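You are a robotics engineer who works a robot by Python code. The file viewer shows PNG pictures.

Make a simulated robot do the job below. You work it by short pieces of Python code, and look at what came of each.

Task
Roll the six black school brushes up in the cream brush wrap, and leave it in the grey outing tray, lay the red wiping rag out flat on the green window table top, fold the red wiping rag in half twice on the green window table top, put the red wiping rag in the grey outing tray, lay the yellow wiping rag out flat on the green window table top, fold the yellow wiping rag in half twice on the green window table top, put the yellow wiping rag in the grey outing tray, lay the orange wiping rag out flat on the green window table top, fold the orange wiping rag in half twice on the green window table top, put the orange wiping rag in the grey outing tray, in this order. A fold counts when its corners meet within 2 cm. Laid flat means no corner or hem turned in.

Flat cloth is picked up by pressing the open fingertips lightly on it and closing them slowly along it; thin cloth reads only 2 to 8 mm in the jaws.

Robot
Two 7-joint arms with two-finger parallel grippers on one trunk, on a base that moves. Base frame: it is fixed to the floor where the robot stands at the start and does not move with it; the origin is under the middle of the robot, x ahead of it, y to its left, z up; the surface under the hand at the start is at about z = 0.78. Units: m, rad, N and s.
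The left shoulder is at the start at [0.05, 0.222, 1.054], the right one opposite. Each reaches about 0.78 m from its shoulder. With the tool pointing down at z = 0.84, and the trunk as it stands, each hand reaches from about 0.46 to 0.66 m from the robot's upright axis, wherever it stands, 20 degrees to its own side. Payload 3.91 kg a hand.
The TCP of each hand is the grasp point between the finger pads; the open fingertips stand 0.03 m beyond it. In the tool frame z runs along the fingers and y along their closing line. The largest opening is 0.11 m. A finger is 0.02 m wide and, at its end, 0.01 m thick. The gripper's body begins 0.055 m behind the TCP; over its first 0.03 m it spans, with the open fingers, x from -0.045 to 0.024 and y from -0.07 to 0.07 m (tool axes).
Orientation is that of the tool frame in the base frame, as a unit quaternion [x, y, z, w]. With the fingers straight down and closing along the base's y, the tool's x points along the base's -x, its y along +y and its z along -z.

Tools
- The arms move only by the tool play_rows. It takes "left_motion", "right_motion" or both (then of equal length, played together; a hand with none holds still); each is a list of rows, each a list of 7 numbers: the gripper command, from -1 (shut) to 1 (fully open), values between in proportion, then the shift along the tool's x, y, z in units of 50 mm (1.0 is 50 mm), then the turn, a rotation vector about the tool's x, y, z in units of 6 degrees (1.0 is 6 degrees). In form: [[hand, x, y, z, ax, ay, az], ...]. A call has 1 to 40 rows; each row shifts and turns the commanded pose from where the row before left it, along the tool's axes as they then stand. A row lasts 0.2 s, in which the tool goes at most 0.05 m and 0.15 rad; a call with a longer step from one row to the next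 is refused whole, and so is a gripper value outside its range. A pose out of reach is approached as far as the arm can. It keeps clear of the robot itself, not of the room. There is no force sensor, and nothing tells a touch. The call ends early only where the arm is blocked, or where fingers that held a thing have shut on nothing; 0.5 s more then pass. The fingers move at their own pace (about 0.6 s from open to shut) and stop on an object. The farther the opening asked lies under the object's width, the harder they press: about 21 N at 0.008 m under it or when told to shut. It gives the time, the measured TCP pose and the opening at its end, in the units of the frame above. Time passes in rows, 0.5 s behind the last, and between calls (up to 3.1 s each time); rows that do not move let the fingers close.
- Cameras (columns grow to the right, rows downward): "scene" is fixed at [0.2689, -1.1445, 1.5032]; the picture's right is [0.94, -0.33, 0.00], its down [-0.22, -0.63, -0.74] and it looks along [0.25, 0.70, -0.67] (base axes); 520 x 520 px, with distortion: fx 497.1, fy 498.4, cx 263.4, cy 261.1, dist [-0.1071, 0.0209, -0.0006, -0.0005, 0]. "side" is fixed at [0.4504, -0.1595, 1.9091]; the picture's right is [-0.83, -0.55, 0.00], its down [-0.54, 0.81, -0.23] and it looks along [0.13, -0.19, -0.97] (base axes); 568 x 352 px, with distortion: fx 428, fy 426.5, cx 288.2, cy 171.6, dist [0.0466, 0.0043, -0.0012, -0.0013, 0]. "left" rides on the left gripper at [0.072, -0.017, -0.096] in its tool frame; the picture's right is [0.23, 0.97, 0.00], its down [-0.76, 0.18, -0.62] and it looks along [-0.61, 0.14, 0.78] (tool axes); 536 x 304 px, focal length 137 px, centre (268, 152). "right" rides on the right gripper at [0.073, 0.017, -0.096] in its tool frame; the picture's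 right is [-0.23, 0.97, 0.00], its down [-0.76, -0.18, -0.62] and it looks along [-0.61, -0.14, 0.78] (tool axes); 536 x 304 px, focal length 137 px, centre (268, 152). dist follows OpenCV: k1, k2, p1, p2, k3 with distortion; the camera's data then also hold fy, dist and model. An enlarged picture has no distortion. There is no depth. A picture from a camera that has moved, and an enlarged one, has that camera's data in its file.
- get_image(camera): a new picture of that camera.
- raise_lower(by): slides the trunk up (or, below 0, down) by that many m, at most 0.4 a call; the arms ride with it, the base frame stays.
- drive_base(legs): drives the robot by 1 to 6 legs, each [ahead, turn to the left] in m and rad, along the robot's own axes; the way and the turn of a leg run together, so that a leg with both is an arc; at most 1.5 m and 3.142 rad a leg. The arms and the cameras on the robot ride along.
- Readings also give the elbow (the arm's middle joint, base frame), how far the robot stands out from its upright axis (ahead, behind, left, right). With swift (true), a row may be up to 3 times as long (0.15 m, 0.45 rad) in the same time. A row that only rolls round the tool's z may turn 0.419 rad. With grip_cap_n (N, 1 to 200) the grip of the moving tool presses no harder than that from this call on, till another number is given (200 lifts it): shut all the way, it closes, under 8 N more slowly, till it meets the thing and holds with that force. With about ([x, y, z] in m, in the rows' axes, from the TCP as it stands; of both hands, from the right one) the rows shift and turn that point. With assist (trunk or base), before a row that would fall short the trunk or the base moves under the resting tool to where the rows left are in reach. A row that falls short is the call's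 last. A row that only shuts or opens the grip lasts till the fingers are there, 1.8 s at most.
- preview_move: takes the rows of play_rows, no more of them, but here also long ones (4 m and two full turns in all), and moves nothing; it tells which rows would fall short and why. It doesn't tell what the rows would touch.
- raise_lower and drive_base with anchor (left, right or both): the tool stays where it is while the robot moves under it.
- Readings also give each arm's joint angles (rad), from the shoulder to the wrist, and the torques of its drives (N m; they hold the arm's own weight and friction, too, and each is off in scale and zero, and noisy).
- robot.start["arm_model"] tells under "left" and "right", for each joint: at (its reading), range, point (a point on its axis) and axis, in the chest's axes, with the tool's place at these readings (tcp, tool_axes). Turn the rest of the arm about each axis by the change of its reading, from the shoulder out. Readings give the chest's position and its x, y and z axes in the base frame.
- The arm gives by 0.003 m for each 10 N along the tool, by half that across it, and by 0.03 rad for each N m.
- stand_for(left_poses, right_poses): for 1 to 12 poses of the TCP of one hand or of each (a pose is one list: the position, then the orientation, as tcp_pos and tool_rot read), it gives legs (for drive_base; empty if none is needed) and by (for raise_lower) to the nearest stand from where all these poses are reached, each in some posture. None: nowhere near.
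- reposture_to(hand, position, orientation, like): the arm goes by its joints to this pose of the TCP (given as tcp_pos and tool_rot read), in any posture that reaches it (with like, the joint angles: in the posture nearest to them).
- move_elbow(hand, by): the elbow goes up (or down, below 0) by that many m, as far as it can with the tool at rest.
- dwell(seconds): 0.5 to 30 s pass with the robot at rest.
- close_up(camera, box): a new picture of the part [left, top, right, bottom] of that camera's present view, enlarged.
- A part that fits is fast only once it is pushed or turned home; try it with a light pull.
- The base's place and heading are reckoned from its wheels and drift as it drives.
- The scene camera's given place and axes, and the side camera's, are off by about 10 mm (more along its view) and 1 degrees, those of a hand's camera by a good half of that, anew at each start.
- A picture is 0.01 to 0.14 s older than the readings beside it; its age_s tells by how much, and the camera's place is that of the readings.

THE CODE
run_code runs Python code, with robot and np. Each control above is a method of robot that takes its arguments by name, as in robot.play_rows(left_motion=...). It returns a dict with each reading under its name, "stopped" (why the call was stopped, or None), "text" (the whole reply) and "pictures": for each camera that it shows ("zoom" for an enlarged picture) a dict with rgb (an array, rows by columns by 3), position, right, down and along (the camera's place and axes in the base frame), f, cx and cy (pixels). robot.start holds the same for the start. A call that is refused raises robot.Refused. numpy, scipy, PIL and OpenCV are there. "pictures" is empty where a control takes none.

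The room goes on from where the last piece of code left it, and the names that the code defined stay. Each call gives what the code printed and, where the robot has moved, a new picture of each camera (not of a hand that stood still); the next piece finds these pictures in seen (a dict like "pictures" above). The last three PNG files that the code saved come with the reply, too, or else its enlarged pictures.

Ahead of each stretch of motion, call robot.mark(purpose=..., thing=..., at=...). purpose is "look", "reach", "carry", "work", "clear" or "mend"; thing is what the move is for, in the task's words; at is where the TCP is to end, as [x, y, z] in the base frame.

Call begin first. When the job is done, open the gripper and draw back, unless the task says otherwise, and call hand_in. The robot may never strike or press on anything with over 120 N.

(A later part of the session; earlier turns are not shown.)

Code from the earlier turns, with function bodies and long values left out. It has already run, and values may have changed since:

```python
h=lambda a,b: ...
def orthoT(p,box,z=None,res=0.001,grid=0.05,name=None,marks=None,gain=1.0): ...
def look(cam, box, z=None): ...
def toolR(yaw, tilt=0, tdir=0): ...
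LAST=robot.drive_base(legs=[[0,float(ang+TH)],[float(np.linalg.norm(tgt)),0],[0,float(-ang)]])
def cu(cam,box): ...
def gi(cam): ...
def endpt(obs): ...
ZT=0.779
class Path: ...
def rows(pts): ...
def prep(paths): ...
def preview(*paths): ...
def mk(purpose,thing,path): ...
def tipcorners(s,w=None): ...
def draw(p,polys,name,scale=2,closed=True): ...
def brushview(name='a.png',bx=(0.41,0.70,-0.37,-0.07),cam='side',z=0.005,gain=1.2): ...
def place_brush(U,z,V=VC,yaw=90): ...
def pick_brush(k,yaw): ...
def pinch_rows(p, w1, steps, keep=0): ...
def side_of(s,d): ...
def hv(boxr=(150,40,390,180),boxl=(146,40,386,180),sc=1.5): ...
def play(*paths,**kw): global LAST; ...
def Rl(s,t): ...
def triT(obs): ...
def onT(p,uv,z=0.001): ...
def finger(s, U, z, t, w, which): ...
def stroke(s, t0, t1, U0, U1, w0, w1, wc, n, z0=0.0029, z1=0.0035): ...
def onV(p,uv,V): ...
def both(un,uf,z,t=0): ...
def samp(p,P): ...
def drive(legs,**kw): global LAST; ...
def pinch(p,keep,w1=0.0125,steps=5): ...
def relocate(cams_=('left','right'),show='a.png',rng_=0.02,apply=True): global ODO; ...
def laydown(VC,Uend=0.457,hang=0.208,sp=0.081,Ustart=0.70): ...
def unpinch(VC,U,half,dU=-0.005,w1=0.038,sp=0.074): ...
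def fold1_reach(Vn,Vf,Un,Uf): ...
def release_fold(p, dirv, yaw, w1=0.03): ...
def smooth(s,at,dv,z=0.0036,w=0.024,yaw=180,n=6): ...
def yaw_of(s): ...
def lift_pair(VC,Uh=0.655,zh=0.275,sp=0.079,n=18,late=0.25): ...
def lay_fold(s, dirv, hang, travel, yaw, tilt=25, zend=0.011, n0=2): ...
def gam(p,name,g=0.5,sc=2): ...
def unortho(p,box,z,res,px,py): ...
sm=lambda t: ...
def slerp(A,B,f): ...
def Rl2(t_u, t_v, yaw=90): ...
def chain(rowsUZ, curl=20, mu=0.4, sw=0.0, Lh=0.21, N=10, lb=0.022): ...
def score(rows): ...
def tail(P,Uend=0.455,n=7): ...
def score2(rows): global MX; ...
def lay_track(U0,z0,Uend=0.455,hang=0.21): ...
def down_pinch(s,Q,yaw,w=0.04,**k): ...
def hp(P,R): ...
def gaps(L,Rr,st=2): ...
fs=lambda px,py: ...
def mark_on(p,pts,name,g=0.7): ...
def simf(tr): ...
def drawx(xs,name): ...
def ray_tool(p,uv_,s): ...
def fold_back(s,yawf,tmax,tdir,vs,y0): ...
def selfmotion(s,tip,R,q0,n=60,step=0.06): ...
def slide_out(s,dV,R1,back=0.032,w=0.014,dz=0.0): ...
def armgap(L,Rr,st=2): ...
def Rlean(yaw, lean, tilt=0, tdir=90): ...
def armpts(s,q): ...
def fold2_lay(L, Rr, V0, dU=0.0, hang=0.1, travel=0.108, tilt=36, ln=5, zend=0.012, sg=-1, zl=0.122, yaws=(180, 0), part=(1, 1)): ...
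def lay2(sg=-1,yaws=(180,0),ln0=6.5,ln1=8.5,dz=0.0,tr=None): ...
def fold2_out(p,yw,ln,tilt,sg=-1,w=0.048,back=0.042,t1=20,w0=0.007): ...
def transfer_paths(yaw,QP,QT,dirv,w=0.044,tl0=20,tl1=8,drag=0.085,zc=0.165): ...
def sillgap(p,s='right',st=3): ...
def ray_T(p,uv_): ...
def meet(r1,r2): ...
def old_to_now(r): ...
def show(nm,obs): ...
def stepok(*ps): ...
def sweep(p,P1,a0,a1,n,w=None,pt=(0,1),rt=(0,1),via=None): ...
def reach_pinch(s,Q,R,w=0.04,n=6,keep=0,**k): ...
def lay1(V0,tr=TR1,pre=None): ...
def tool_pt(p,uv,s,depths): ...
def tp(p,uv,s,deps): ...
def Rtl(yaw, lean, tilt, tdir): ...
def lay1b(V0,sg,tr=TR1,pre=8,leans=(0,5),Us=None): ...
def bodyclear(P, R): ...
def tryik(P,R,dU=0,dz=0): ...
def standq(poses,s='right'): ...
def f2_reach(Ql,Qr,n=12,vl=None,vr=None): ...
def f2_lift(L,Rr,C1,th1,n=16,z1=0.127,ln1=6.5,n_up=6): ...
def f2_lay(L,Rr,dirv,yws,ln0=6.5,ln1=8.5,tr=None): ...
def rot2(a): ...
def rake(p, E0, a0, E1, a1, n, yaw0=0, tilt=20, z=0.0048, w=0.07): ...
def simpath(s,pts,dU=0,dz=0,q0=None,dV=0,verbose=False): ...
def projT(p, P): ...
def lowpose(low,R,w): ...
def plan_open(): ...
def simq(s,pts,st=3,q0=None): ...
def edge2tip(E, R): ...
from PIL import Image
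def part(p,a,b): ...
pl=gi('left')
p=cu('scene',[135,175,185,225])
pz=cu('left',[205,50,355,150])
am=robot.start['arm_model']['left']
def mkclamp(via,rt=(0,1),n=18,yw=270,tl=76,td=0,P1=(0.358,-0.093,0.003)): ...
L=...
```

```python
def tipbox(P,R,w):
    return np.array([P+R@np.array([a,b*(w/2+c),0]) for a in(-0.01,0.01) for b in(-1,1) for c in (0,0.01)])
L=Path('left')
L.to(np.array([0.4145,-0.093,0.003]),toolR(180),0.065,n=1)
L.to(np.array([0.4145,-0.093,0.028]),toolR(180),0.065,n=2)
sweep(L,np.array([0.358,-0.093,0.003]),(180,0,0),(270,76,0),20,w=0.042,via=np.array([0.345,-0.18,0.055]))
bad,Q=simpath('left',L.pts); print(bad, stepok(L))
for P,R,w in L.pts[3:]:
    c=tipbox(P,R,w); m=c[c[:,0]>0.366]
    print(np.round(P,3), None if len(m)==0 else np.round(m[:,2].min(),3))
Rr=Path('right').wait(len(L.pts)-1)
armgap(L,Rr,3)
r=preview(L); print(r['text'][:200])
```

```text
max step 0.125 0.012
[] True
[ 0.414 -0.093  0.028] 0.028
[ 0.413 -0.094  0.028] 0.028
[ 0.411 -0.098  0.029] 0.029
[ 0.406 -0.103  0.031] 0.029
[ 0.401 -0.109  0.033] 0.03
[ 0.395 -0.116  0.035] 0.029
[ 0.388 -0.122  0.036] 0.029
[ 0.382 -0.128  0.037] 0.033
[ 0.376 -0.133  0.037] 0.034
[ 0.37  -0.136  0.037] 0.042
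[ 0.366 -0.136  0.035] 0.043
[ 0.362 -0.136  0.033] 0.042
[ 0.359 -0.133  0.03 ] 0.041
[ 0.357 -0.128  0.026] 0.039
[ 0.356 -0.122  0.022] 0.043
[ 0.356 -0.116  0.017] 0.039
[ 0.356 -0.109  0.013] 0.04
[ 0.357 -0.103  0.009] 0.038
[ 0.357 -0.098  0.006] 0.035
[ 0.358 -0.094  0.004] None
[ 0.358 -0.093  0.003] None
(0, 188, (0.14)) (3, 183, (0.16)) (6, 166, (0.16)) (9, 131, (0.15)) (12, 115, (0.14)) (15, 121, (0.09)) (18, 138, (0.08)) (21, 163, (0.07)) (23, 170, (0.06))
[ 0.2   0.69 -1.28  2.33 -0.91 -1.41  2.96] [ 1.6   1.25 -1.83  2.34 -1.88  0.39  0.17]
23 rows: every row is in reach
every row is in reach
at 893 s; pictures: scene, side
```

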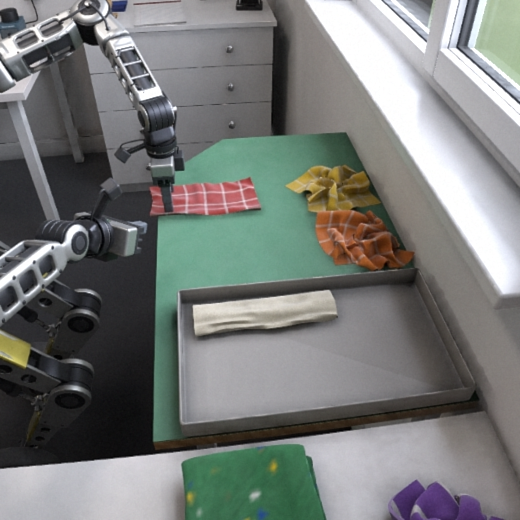

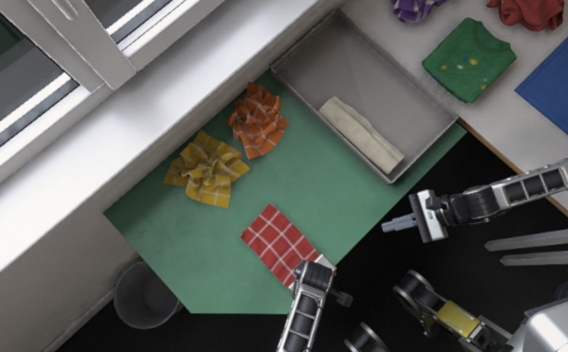

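```python
mk('reach','red wiping rag',L)
play(L)
p=cu('scene',[115,160,195,240]); Image.fromarray(p['rgb']).save('b.png')
pz=cu('left',[190,70,350,170]); Image.fromarray(pz['rgb']).save('a.png')
pzr=cu('right',[190,30,310,110]); Image.fromarray(pzr['rgb']).save('c.png')
```

```text
left tip [ 0.359  -0.0932  0.0014] err mm [ 1.  -0.2 -1.6] rot err [-0.  -0.  -0.2] w 0.0412 q [ 0.28  0.71 -1.35  2.33 -0.89 -1.45  3.  ] tq [3.92, 1.62, 2.23, 4.99]
at 899 s; pictures: scene, left, side, b.png, a.png, c.png
```

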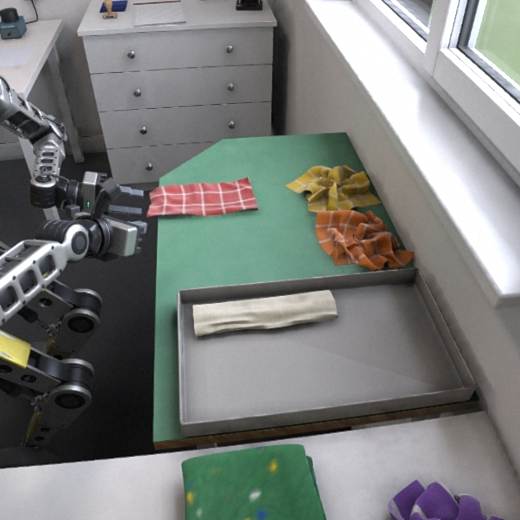

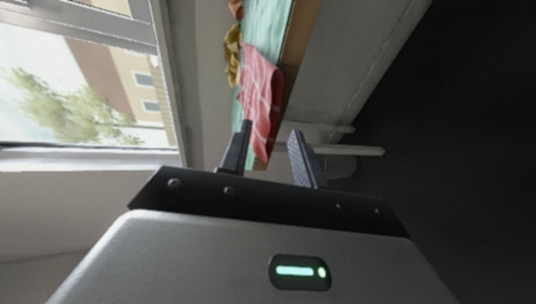

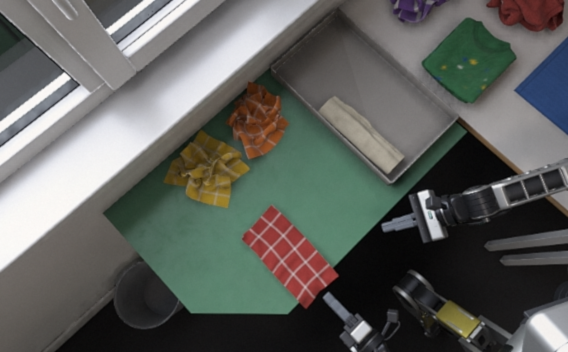

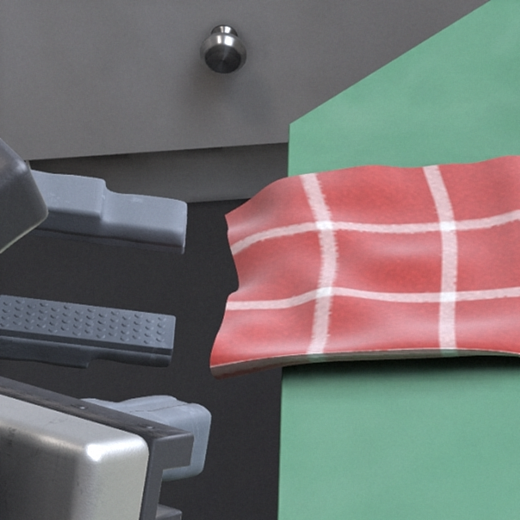

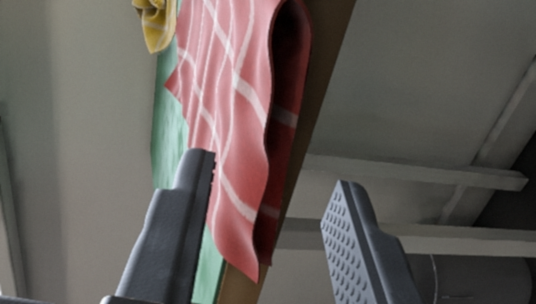

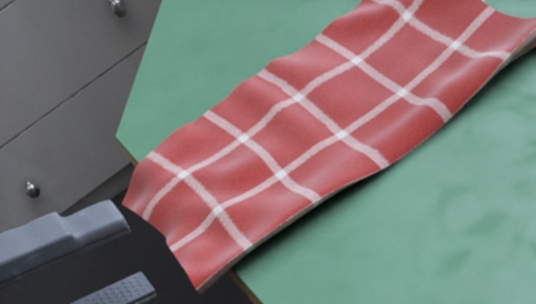

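```python
ps=look('side',(0.34,0.46,-0.17,-0.02))
orthoT(ps,(0.34,0.46,-0.17,-0.02),z=ZT+0.0,res=0.00025,grid=0.01,name='a.png')
for uv in [(270,122),(298,120),(258,215),(280,212),(265,170),(288,168)]:
    print(uv, onV(pz,uv,-0.112), onV(pz,uv,-0.093), onV(pz,uv,-0.07))
```

```text
(270, 122) [[0.3692 0.0038]] [[ 0.4172 -0.0141]] [[ 0.4753 -0.0357]]
(298, 120) [[ 0.3747 -0.0085]] [[ 0.4247 -0.0308]] [[ 0.4852 -0.0579]]
(258, 215) [[0.3132 0.0218]] [[0.3407 0.0105]] [[ 0.3739 -0.0032]]
(280, 212) [[0.315  0.0158]] [[0.3431 0.0023]] [[ 0.3771 -0.014 ]]
(265, 170) [[0.3349 0.0145]] [[0.3704 0.0005]] [[ 0.4132 -0.0164]]
(288, 168) [[0.3374 0.0069]] [[ 0.3737 -0.0099]] [[ 0.4177 -0.0301]]
at 899 s; pictures: a.png
```

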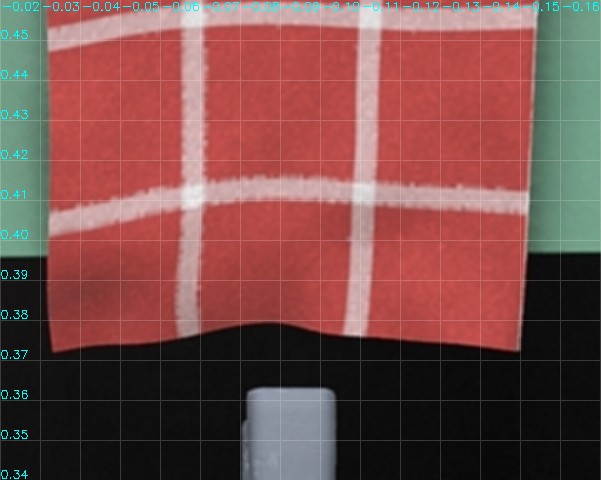

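```python
R=toolR(270,76,0)
L=Path('left').to(np.array([0.366,-0.091,-0.001]),R,0.044,n=2).to(np.array([0.3925,-0.0905,-0.001]),R,0.044,n=4)
r=preview(L); print(r['text'][:60])
mk('reach','red wiping rag',L); play(L)
p=cu('scene',[125,170,185,230]); Image.fromarray(p['rgb']).save('b.png')
pz=cu('left',[210,80,330,170]); Image.fromarray(pz['rgb']).save('a.png')
```

```text
6 rows: every row is in reach
every row is in reach
left tip [ 0.3929 -0.0909 -0.0025] err mm [ 0.4 -0.4 -1.5] rot err [-0.  -0.  -0.2] w 0.044 q [ 0.2   0.66 -1.16  2.26 -0.83 -1.3   2.94] tq [4.83, 1.29, 2.81, 4.9]
at 901 s; pictures: scene, left, side, b.png, a.png
```

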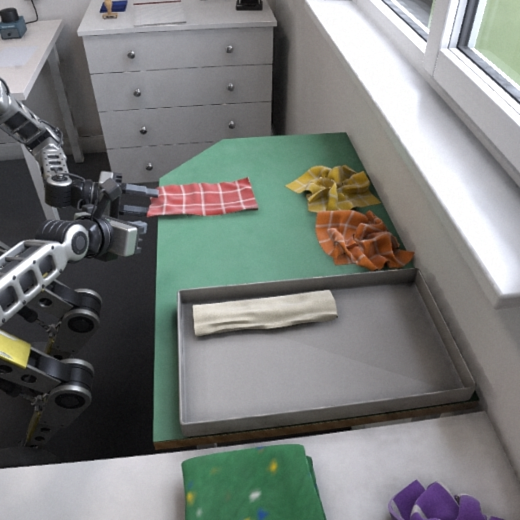

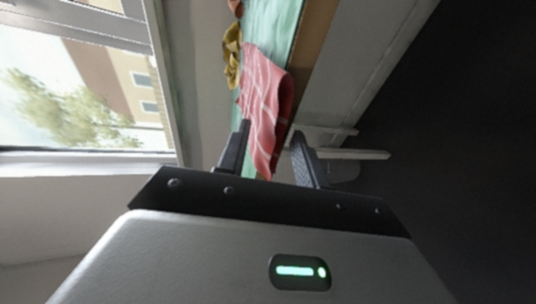

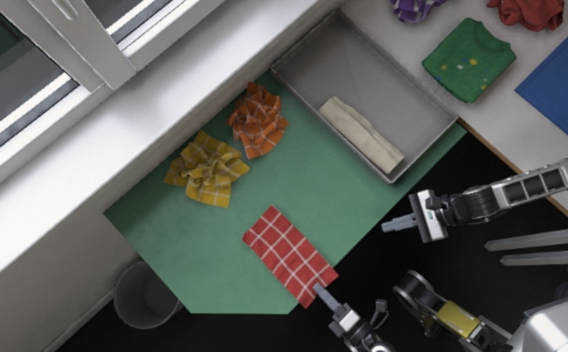

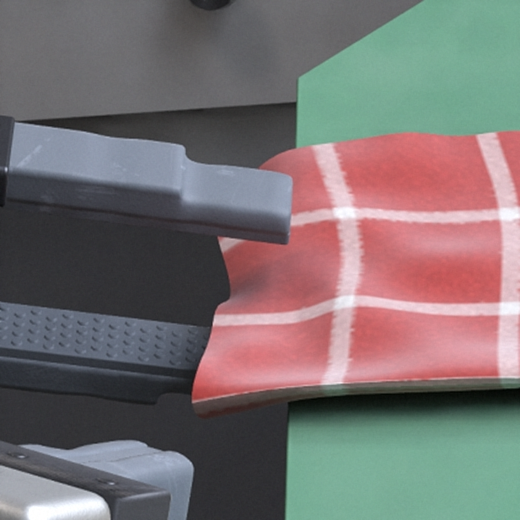

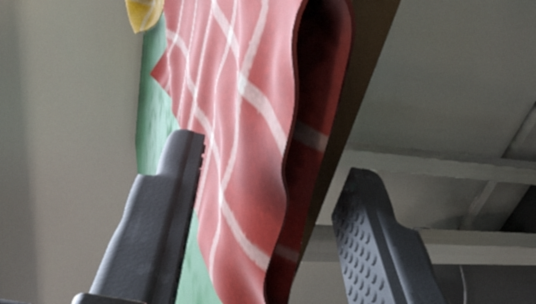

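```python
L=Path('left')
L.add(np.array([0.3935,-0.0905,0.002]),R,0.034).add(np.array([0.394,-0.0905,0.005]),R,0.024).add(np.array([0.3945,-0.0905,0.007]),R,0.014).add(np.array([0.3945,-0.0905,0.007]),R,0.0).wait(2)
mk('reach','red wiping rag',L); play(L)
p=cu('scene',[125,170,185,230]); Image.fromarray(p['rgb']).save('b.png')
pz=cu('left',[210,80,330,170]); Image.fromarray(pz['rgb']).save('a.png')
ps=look('side',(0.34,0.46,-0.17,-0.02))
orthoT(ps,(0.34,0.46,-0.17,-0.02),z=ZT+0.007,res=0.00025,grid=0.01,name='c.png')
```

```text
left tip [ 0.3951 -0.0906  0.0056] err mm [ 0.6 -0.1 -1.4] rot err [-0.  -0.  -0.2] w 0.0037 q [ 0.13  0.63 -1.06  2.27 -0.83 -1.25  2.86] tq [4.04, 1.65, 2.77, 5.09]
at 907 s; pictures: scene, left, side, b.png, a.png, c.png
```

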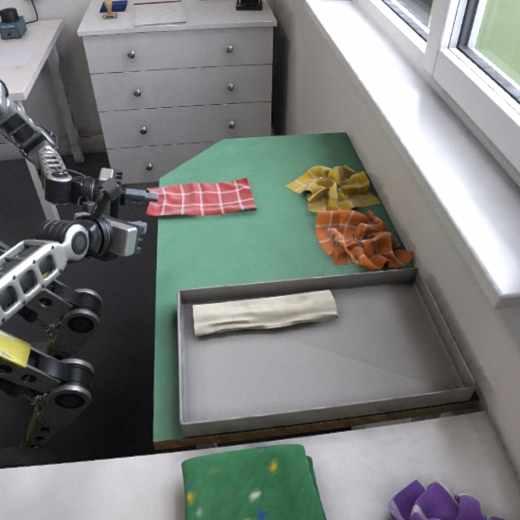

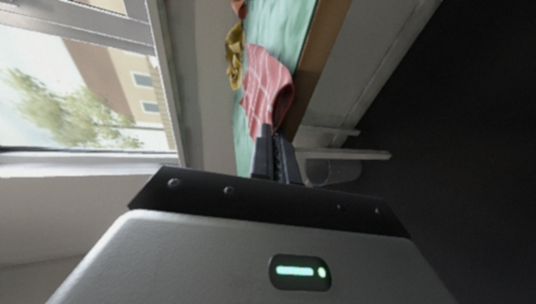

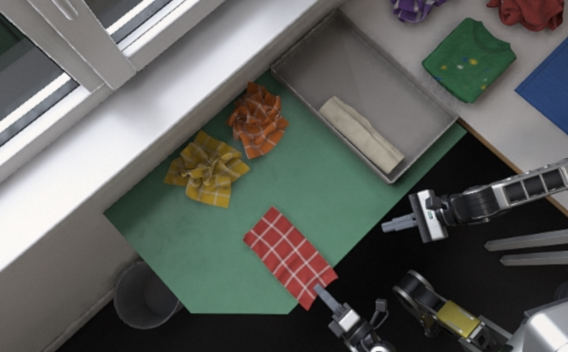

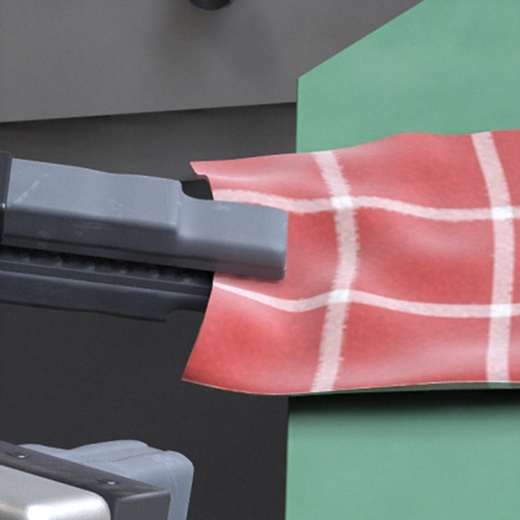

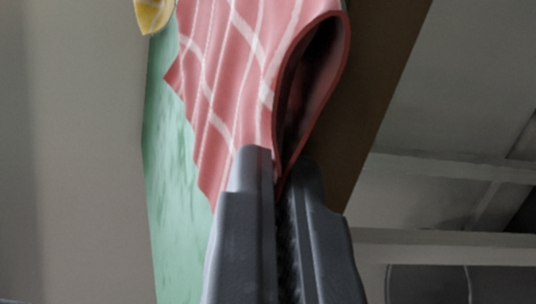

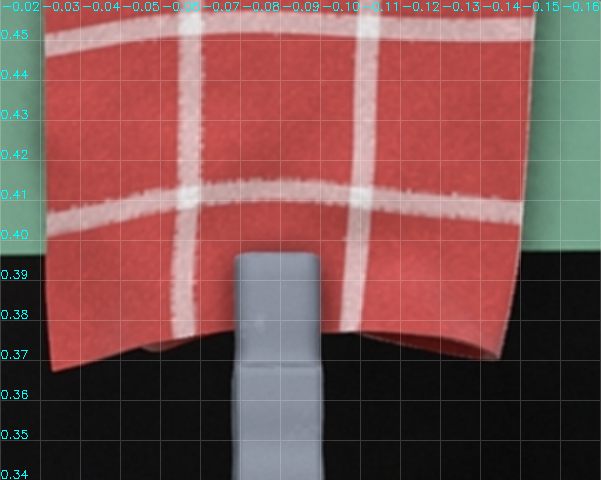

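```python
from scipy.interpolate import PchipInterpolator
def keyp(p,keys):
    # keys: (row,U,V,z,yaw,tilt,tdir,w); first key is the present pose (row 0)
    K=np.array(keys,float); f_=PchipInterpolator(K[:,0],K[:,1:],axis=0)
    for i in range(1,int(K[-1,0])+1):
        k=f_(i); p.add(k[:3].copy(),toolR(k[3],k[4],k[5]),float(k[6]))
    return p
L=Path('left')
keyp(L,[(0,0.3945,-0.0905,0.007,270,76,0,0),(2,0.398,-0.092,0.018,269,66,0,0),(4,0.404,-0.096,0.04,267,52,0,0),(6,0.412,-0.102,0.075,264,38,0,0),(8,0.417,-0.109,0.12,261,25,0,0),(10,0.418,-0.116,0.17,257,14,0,0),(12,0.415,-0.123,0.218,252,5,0,0),(14,0.408,-0.129,0.25,243,0,0,0),(16,0.398,-0.134,0.258,229,0,0,0),
 (24,0.36,-0.146,0.258,167,0,0,0),(31,0.343,-0.15,0.245,113,0,0,0),(34,0.34,-0.15,0.225,95,0,0,0),(37,0.34,-0.15,0.21,90,0,0,0)])
bad,Q=simpath('left',L.pts); print(bad,stepok(L)); print(np.round(np.abs(np.array(Q)).max(0),2))
Rr=Path('right').wait(len(L.pts)-1)
armgap(L,Rr,3)
r=preview(L); print(r['text'][:200])
```

```text
max step 0.141 0.026
[] True
[1.87 0.62 1.28 2.4  1.92 1.97 2.86]
(0, 167, (0.07)) (3, 136, (0.13)) (6, 127, (0.19)) (9, 126, (0.25)) (12, 153, (0.33)) (15, 171, (0.37)) (18, 171, (0.37)) (21, 157, (0.34)) (24, 157, (0.34)) (27, 149, (0.34)) (30, 155, (0.33)) (33, 146, (0.32)) (36, 140, (0.3)) (37, 138, (0.3))
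[ 1.72  0.4  -1.2   1.84  1.83 -1.94 -0.06] [ 1.6   1.25 -1.84  2.34 -1.88  0.39  0.17]
37 rows: every row is in reach
every row is in reach
at 907 s; pictures: scene, side
```

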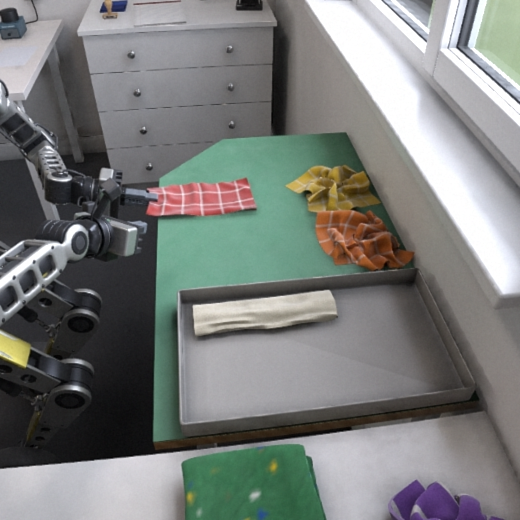

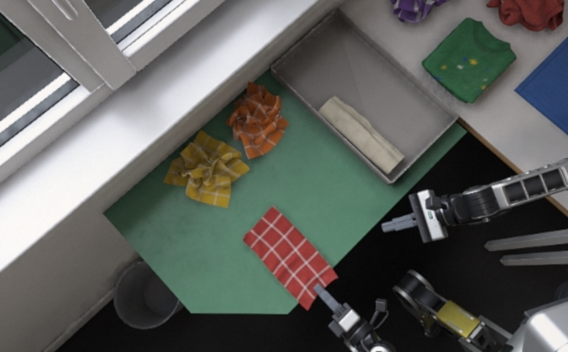

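```python
mk('work','red wiping rag',L); play(L)
p=cu('scene',[90,90,250,250]); Image.fromarray(p['rgb']).save('b.png')
gam(gi('right'),'a.png',0.7,2); gam(gi('left'),'c.png',0.7,2)
```

```text
left tip [ 0.3399 -0.1494  0.2084] err mm [-0.1  0.6 -1.6] rot err [-0.1 -0.3 -0.2] w 0.0037 q [ 1.91  0.45 -1.43  1.85  1.95 -1.76 -0.13] tq [10.37, 0.73, 5.15, -1.74]
at 915 s; pictures: scene, left, side, b.png, a.png, c.png
```

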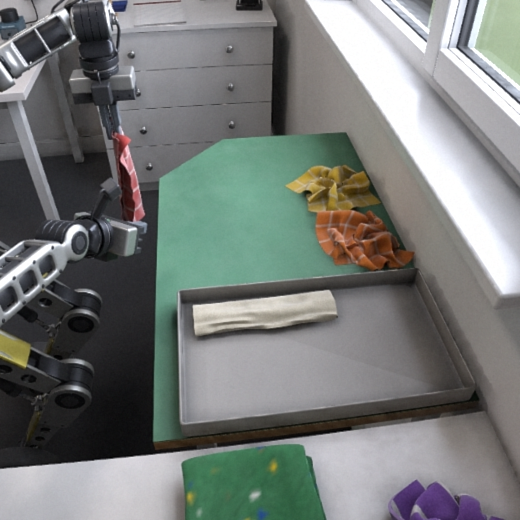

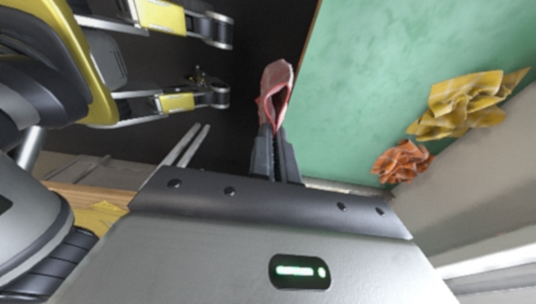

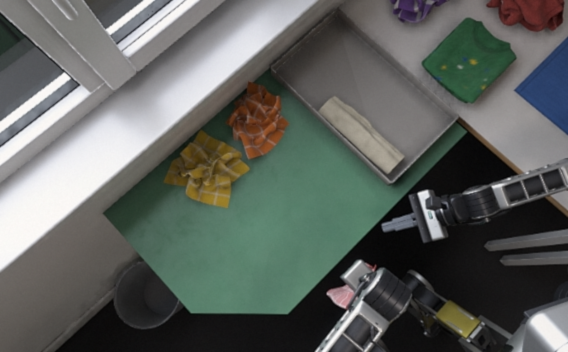

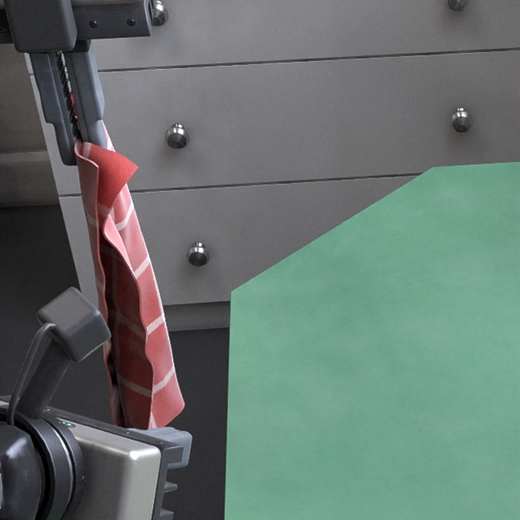

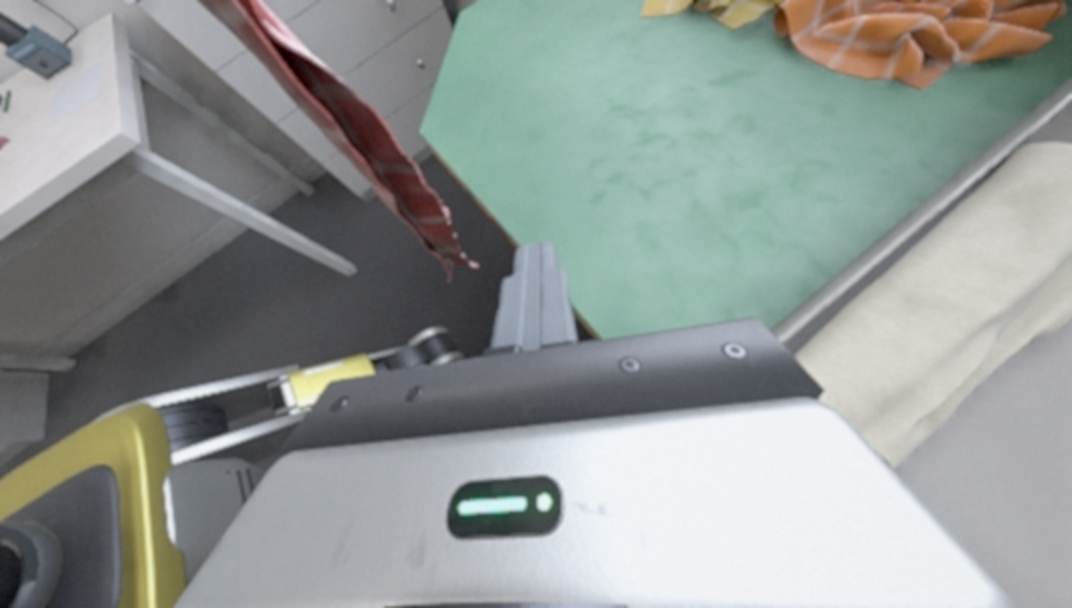

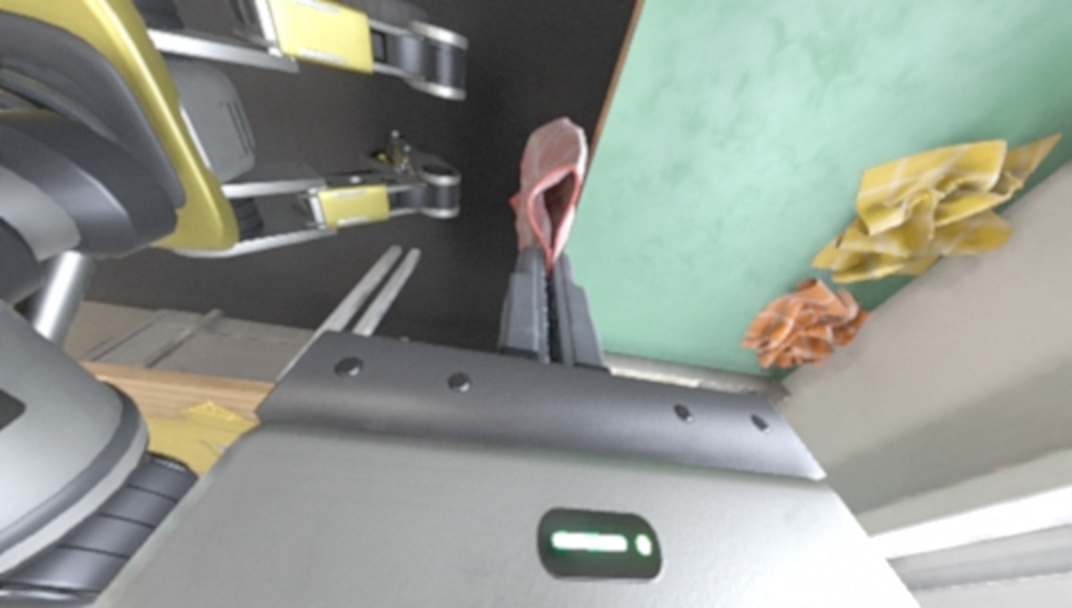

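```python
L=Path('left')
keyp(L,[(0,0.34,-0.15,0.21,90,0,0,0),(3,0.349,-0.15,0.186,90,0,0,0),(6,0.39,-0.15,0.165,90,0,0,0),(9,0.45,-0.15,0.14,90,0,0,0),(12,0.505,-0.15,0.115,90,1,0,0),(15,0.548,-0.15,0.098,90,3,0,0),(19,0.572,-0.15,0.102,90,6,0,0)])
bad,Q=simpath('left',L.pts); print(bad,stepok(L))
r=preview(L); print(r['text'][:60])
mk('work','red wiping rag',L); play(L)
p=cu('scene',[130,130,260,260]); Image.fromarray(p['rgb']).save('b.png')
pzr=cu('right',[200,0,350,110]); Image.fromarray(pzr['rgb']).save('a.png')
ps=look('side',(0.36,0.62,-0.26,-0.04))
orthoT(ps,(0.36,0.62,-0.26,-0.04),z=ZT+0.004,res=0.0005,grid=0.02,name='c.png')
```

```text
max step 0.014 0.023
[] True
19 rows: every row is in reach
every row is in reach
left tip [ 0.5723 -0.1506  0.1017] err mm [ 0.3 -0.6 -0.3] rot err [ 0.  -0.2 -0.2] w 0.0037 q [ 1.68  0.12 -1.6   0.87  1.59 -1.55 -0.83] tq [14.92, 0.27, 4.43, -0.31]
at 919 s; pictures: scene, left, side, b.png, a.png, c.png
```

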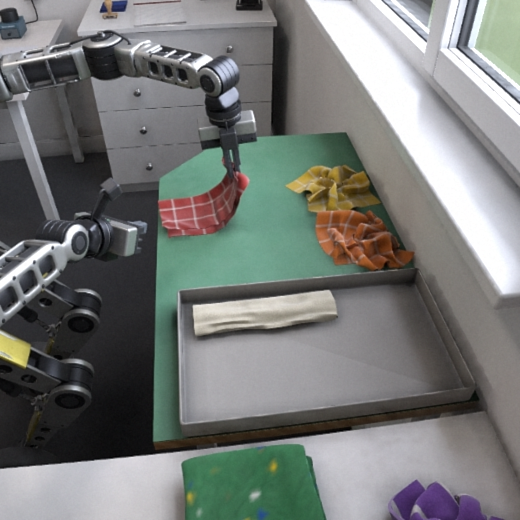

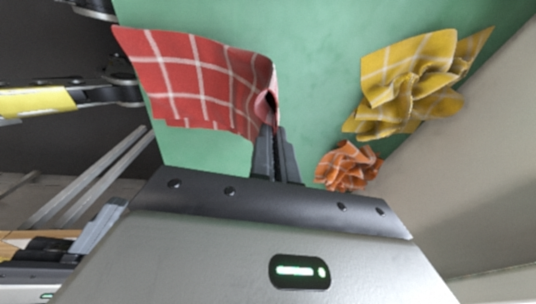

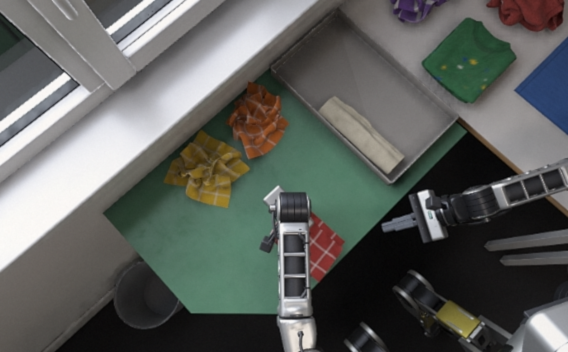

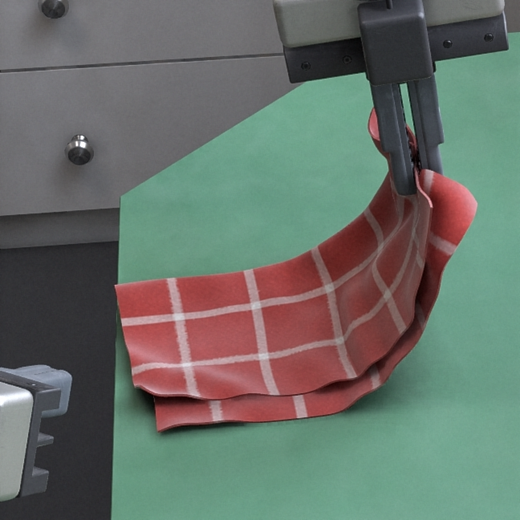

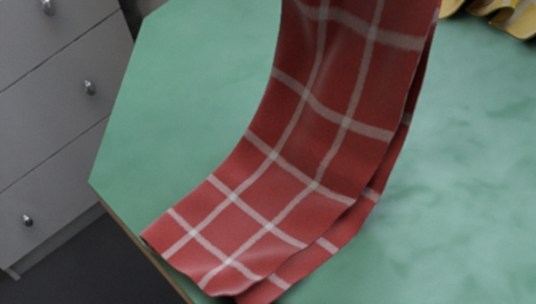

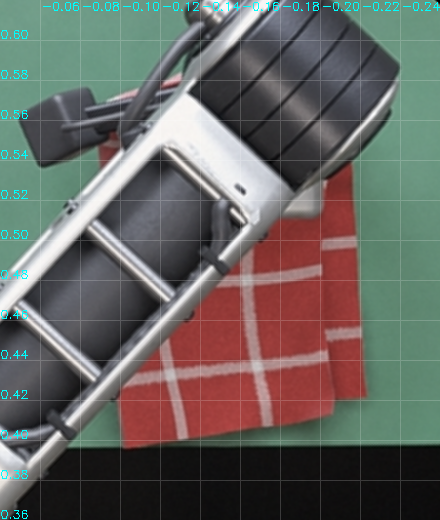

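```python
pzl=cu('left',[95,15,295,145]); Image.fromarray(pzl['rgb']).save('a.png')
pzr=cu('right',[225,50,315,120]); Image.fromarray(pzr['rgb']).save('b.png')
p=cu('scene',[152,190,212,250]); Image.fromarray(p['rgb']).save('c.png')
```

```text
at 919 s; pictures: a.png, b.png, c.png
```

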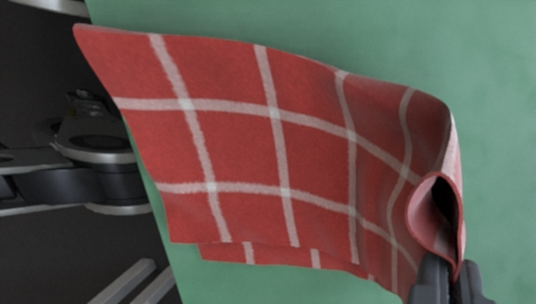

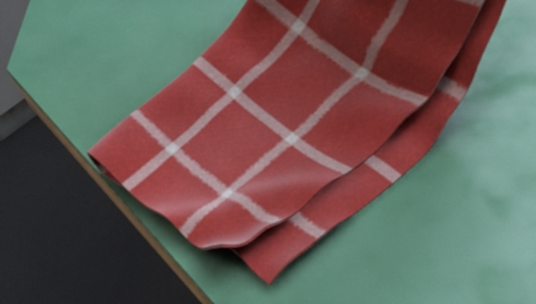

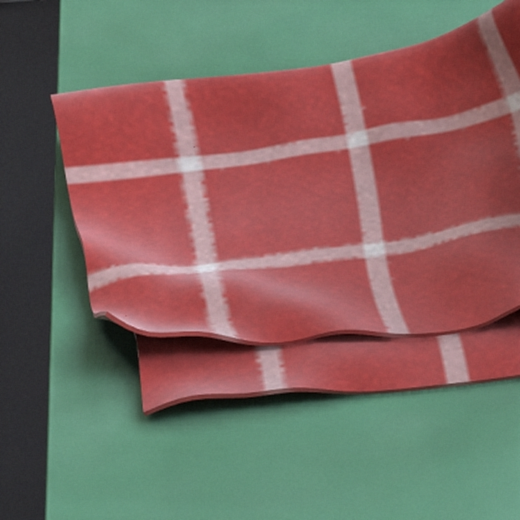

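```python
print('c3',triT([(pzl,(170,241)),(pzr,(200,247)),(p,(95,316))]))
print('c4',triT([(pzl,(203,260)),(pzr,(270,284)),(p,(145,414))]))
print('spine end',triT([(pzl,(74,28)),(pzr,(89,152)),(p,(53,96))]))
print('spine s1',triT([(pzl,(155,36)),(pzr,(135,113)),(p,(175,82))]))
print('x11',triT([(pzl,(187,105)),(pzr,(174,149)),(p,(190,163))]))
print('x12',triT([(pzl,(211,187)),(pzr,(228,193)),(p,(207,268))]))
print('x21',triT([(pzl,(274,113)),(pzr,(235,92)),(p,(358,139))]))
print('x22',triT([(pzl,(285,192)),(pzr,(291,139)),(p,(374,248))]))
print('top edge s1',triT([(pzl,(227,242)),(pzr,(274,222)),(p,(224,338))]))
print('bot edge s1',triT([(pzl,(251,263)),(pzr,(319,236)),(p,(275,391))]))
print('top edge s2',triT([(pzl,(295,246)),(pzr,(343,172)),(p,(399,333))]))
print('bot edge s2',triT([(pzl,(316,268)),(pzr,(396,180)),(p,(457,382))]))
```

```text
c3 (array([ 0.41  , -0.2006,  0.0198]), array([0.0028, 0.0051, 0.0026]))
c4 (array([ 0.4218, -0.2236,  0.0044]), array([0.0011, 0.0004, 0.001 ]))
spine end (array([ 0.398 , -0.1031,  0.015 ]), array([0.0015, 0.0006, 0.0009]))
spine s1 (array([ 0.4296, -0.0981,  0.0132]), array([0.0017, 0.0005, 0.0012]))
x11 (array([ 0.4332, -0.1255,  0.006 ]), array([0.0012, 0.0007, 0.0006]))
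x12 (array([ 0.4372, -0.1686,  0.0051]), array([0.0015, 0.0005, 0.0011]))
x21 (array([ 0.4772, -0.1194,  0.0057]), array([0.0016, 0.0006, 0.0011]))
x22 (array([ 0.4798, -0.1636,  0.0032]), array([0.0014, 0.0003, 0.0011]))
top edge s1 (array([ 0.4418, -0.2026,  0.0098]), array([0.0007, 0.0007, 0.0012]))
bot edge s1 (array([ 0.4537, -0.2198,  0.0052]), array([0.0009, 0.0004, 0.0012]))
top edge s2 (array([ 0.4845, -0.2001,  0.0049]), array([0.0011, 0.0011, 0.0018]))
bot edge s2 (array([ 0.4989, -0.2185,  0.0022]), array([0.0015, 0.0005, 0.001 ]))
at 919 s; pictures: none, as the robot has not moved
```

```python
def fing_low(P,R,w):
    out=[]
    for b in(-1,1):
        c=np.array([P+R@np.array([a,b*(w/2+c_),0]) for a in(-0.01,0.01) for c_ in (0,0.01)])
        k=np.argsort(c[:,2])[:2]; out.append((c[k].mean(0),c[:,2].min()))
    return out
def twofinger(A,B,tilt,xdir=1):
    # A,B: wanted centre of the lowest edge of each fingertip (outer+inner mean); tool x roughly +U (xdir=1)
    A=np.array(A,float);B=np.array(B,float)
    d=np.linalg.norm(B-A); y=(B-A)/d
    hx=np.cross(y,[0,0,-1.0]); hx/=np.linalg.norm(hx)   # x for z down
    if hx[0]*xdir<0: y=-y; hx=-hx
    z0=np.cross(hx,y); t=np.radians(tilt)*xdir
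    z=z0*np.cos(t)+hx*np.sin(t); x=np.cross(y,z)
    R=np.stack([x,y,z],1)
    low=-np.sign(x[2]) if abs(x[2])>1e-3 else 0
    P=(A+B)/2-0.01*low*x
    return P,R,d-0.01
A=(0.437,-0.2215,0.0012); B0=(0.428,-0.102,0.0085)
P,R,w=twofinger(A,B0,25); print(P,w); print(np.round(R,3)); print(fing_low(P,R,w))
Rr=Path('right')
Rr.to(P+np.array([-0.008,0,0.03]),R,0.11,n=14,via=[np.array([0.39,-0.21,0.08])])
Rr.to(P+np.array([0,0,0.012]),R,min(w,0.11),n=2)
print(stepok(Rr)); bad,Q=simpath('right',Rr.pts); print(bad,np.round(Q[-1],2))
L=Path('left').wait(len(Rr.pts)-1); armgap(L,Rr,2)
r=preview(Rr); print(r['text'][:100])
```

```text
[ 0.4416 -0.1613  0.0091] 0.11006056804796487
[[ 0.906  0.075  0.417]
 [ 0.042 -0.995  0.087]
 [ 0.422 -0.061 -0.905]]
[(array([ 0.428 , -0.102 ,  0.0085]), np.float64(0.008195986779061231)), (array([ 0.437 , -0.2215,  0.0012]), np.float64(0.0008959867790612301))]
max step 0.079 0.016
True
[] [ 1.47  0.2  -1.63  1.74 -2.12  1.43  1.55]
(0, 210, (0.23)) (2, 191, (0.23)) (4, 163, (0.23)) (6, 131, (0.23)) (8, 99, (0.23)) (10, 70, (0.2)) (12, 48, (0.2)) (14, 31, (0.18)) (16, 29, (0.18))
[ 1.68  0.11 -1.6   0.87  1.59 -1.55 -0.83] [ 1.47  0.2  -1.63  1.74 -2.12  1.43  1.55]
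16 rows: every row is in reach
every row is in reach
at 919 s; pictures: scene, side
```

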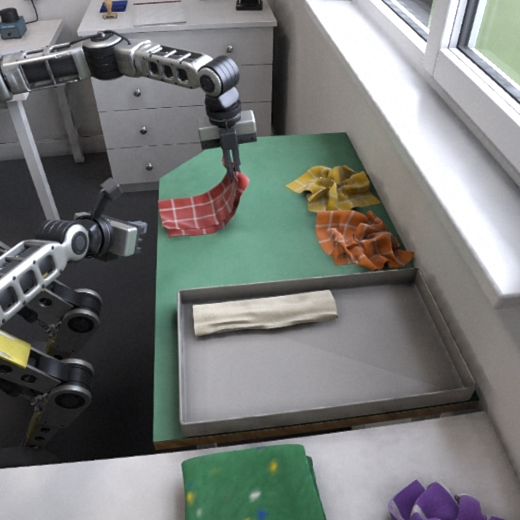

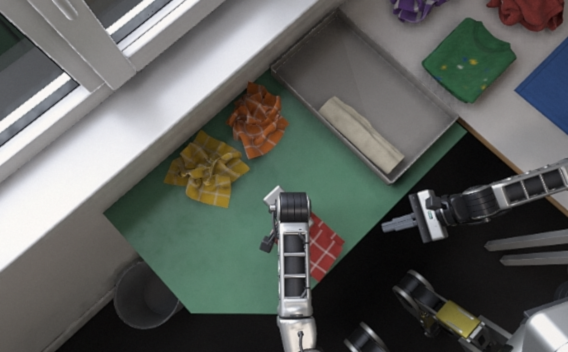

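```python
TL=37
P,R,w=twofinger(A,B0,TL); print(P,w)
Rr=Path('right')
Rr.to(P+np.array([-0.008,0,0.028]),R,0.11,n=13,via=[np.array([0.385,-0.21,0.07])])
Rr.to(P+np.array([0,0,0.010]),R,min(w,0.11),n=2)
print(stepok(Rr)); bad,Q=simpath('right',Rr.pts); print(bad,np.round(Q[-1],2))
L=Path('left').wait(len(Rr.pts)-1); armgap(L,Rr,2)
print([np.round(min(f[1] for f in fing_low(*x)),3) for x in Rr.pts])
print(bodyclear(P,R))
r=preview(Rr); print(r['text'][:100])
```

```text
[ 0.4405 -0.1615  0.0109] 0.11006056804796487
max step 0.079 0.017
True
[] [ 1.33  0.21 -1.59  1.87 -2.46  1.54  1.63]
(0, 210, (0.23)) (2, 195, (0.23)) (4, 169, (0.23)) (6, 141, (0.23)) (8, 113, (0.23)) (10, 87, (0.2)) (12, 68, (0.2)) (14, 58, (0.18)) (15, 55, (0.18))
[ 1.68  0.11 -1.6   0.87  1.59 -1.55 -0.83] [ 1.33  0.21 -1.59  1.87 -2.46  1.54  1.63]
[np.float64(0.092), np.float64(0.089), np.float64(0.086), np.float64(0.082), np.float64(0.077), np.float64(0.071), np.float64(0.065), np.float64(0.058), np.float64(0.052), np.float64(0.045), np.float64(0.04), np.float64(0.035), np.float64(0.031), np.float64(0.029), np.float64(0.02), np.float64(0.011)]
0.06064639244793159
15 rows: every row is in reach
every row is in reach
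at 919 s; pictures: scene, side
```

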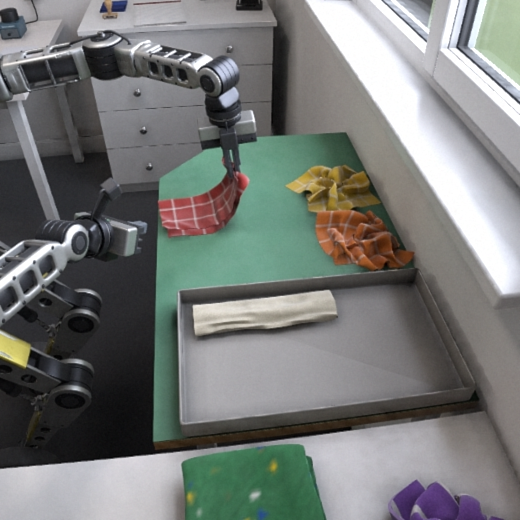

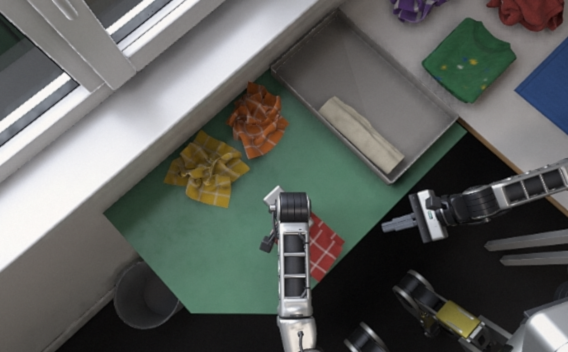

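```python
mk('mend','red wiping rag',Rr); play(Rr)
pzr=cu('right',[170,50,390,190]); Image.fromarray(pzr['rgb']).save('b.png')
p=cu('scene',[145,180,215,250]); Image.fromarray(p['rgb']).save('c.png')
pzl=cu('left',[95,15,295,145]); Image.fromarray(pzl['rgb']).save('a.png')
```

```text
right tip [ 0.4405 -0.1615  0.0203] err mm [-0.   0.  -0.6] rot err [ 0.2 -0.  -0.1] w 0.11 q [ 1.32  0.21 -1.6   1.87 -2.47  1.54  1.64] tq [11.67, -0.84, 6.27, 1.72]
at 923 s; pictures: scene, right, side, b.png, c.png, a.png
```

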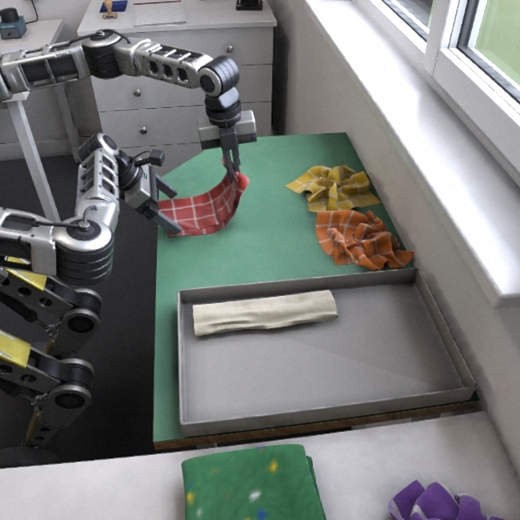

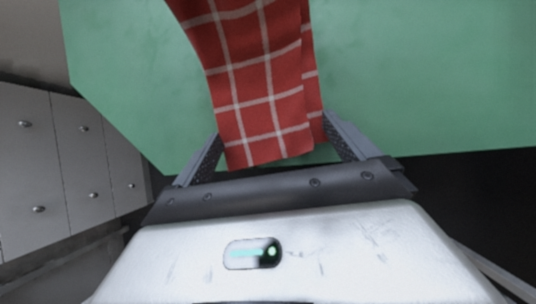

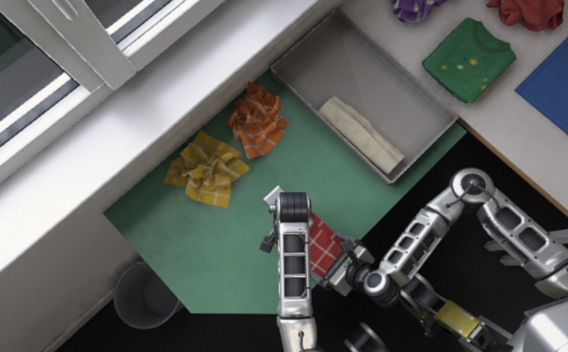

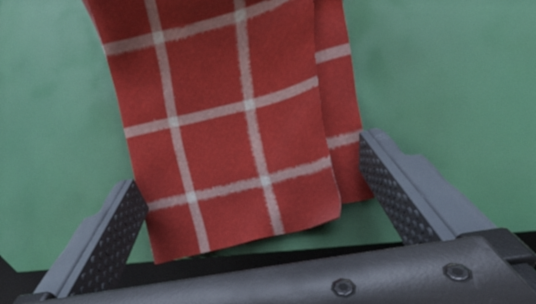

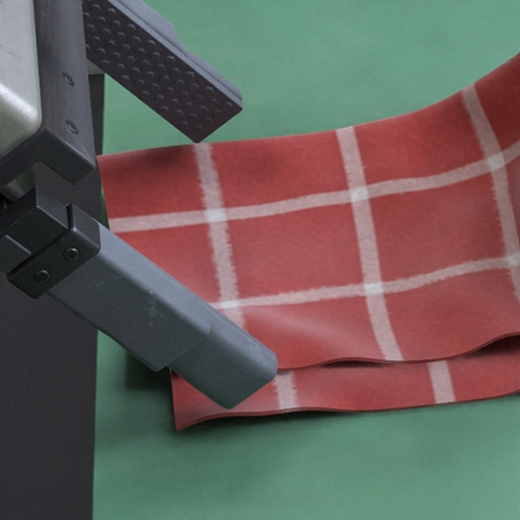

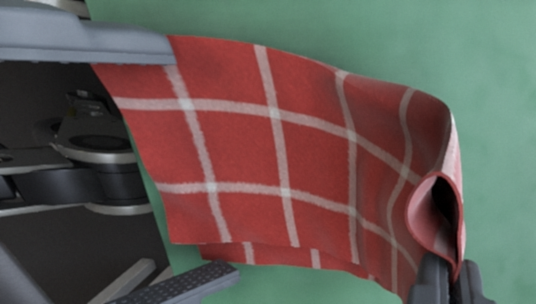

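```python
A=(0.437,-0.2213,0.0010)
P,R,w=twofinger(A,B0,TL)
Rr=Path('right').to(P,R,w,n=3).wait(1)
for k in range(1,5):
    B=np.array(B0)+np.array([0.0015,-0.004,-0.0003])*k
    P,R,w=twofinger(A,B,TL); Rr.add(P,R,w)
Rr.wait(1)
mk('mend','red wiping rag',Rr); play(Rr)
pzr=cu('right',[170,50,390,190]); Image.fromarray(pzr['rgb']).save('b.png')
p=cu('scene',[145,180,215,250]); Image.fromarray(p['rgb']).save('c.png')
pzl=cu('left',[95,15,295,145]); Image.fromarray(pzl['rgb']).save('a.png')
```

```text
right tip [ 0.4436 -0.169   0.0115] err mm [0.2 0.8 1.3] rot err [-0.  -0.1  0.3] w 0.093 q [ 1.31  0.22 -1.6   1.86 -2.49  1.55  1.66] tq [9.93, 0.19, 4.78, 1.63]
at 925 s; pictures: scene, right, side, b.png, c.png, a.png
```

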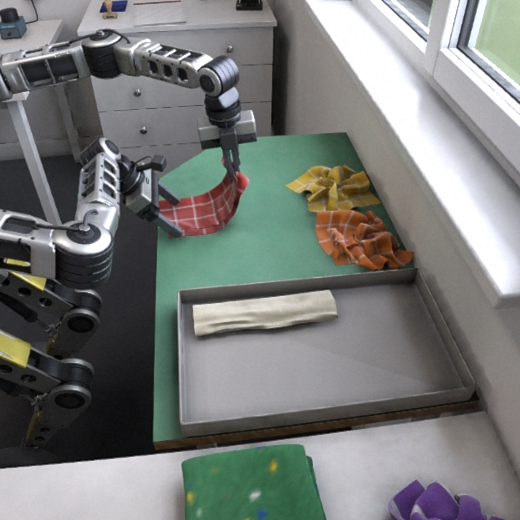

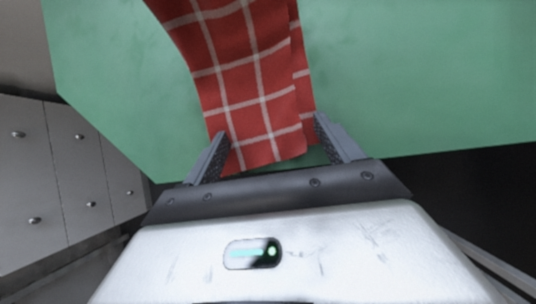

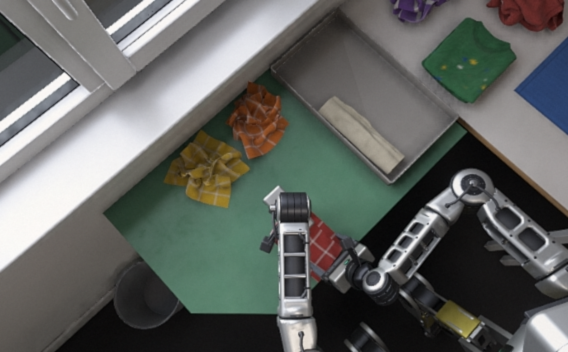

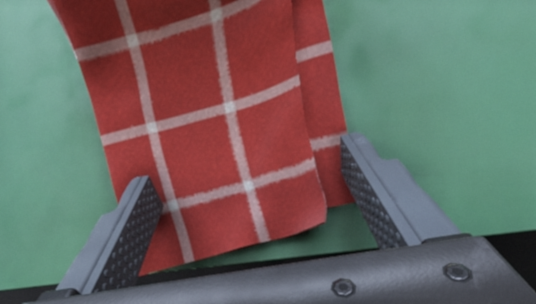

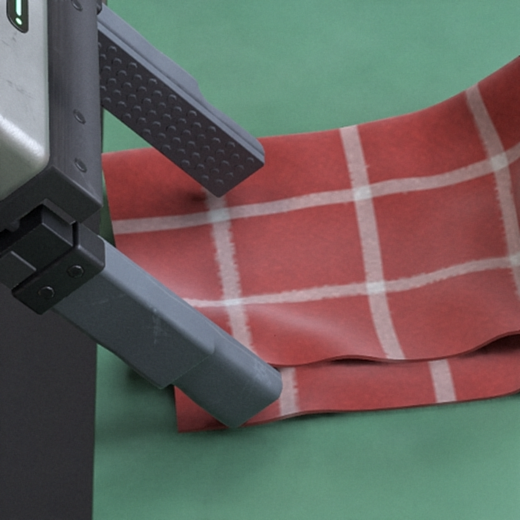

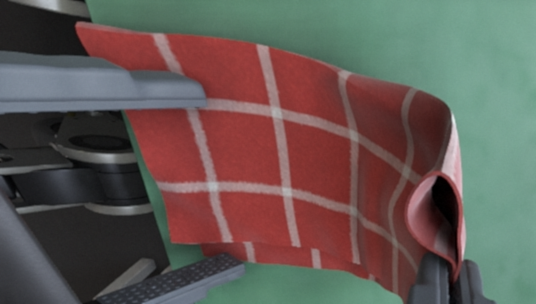

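```python
B1=np.array([0.434,-0.118,0.0028])
P,R,w=twofinger(A,B1,TL)
Rr=Path('right').to(P,R,w,n=3).wait(1)
for k in range(1,4):
    B=B1+np.array([0.002,-0.004,0])*k
    P,R,w=twofinger(A,B,TL); Rr.add(P,R,w)
Rr.wait(1)
mk('mend','red wiping rag',Rr); play(Rr)
pzr=cu('right',[170,50,390,190]); Image.fromarray(pzr['rgb']).save('b.png')
p=cu('scene',[145,180,215,250]); Image.fromarray(p['rgb']).save('c.png')
pzl=cu('left',[95,15,295,145]); Image.fromarray(pzl['rgb']).save('a.png')
```

```text
right tip [ 0.4462 -0.175   0.0091] err mm [-0.2  1.1  1.2] rot err [-0.2 -0.   0.2] w 0.0809 q [ 1.31  0.18 -1.61  1.82 -2.48  1.61  1.68] tq [11.11, -0.5, 5.09, 1.13]
at 927 s; pictures: scene, right, side, b.png, c.png, a.png
```

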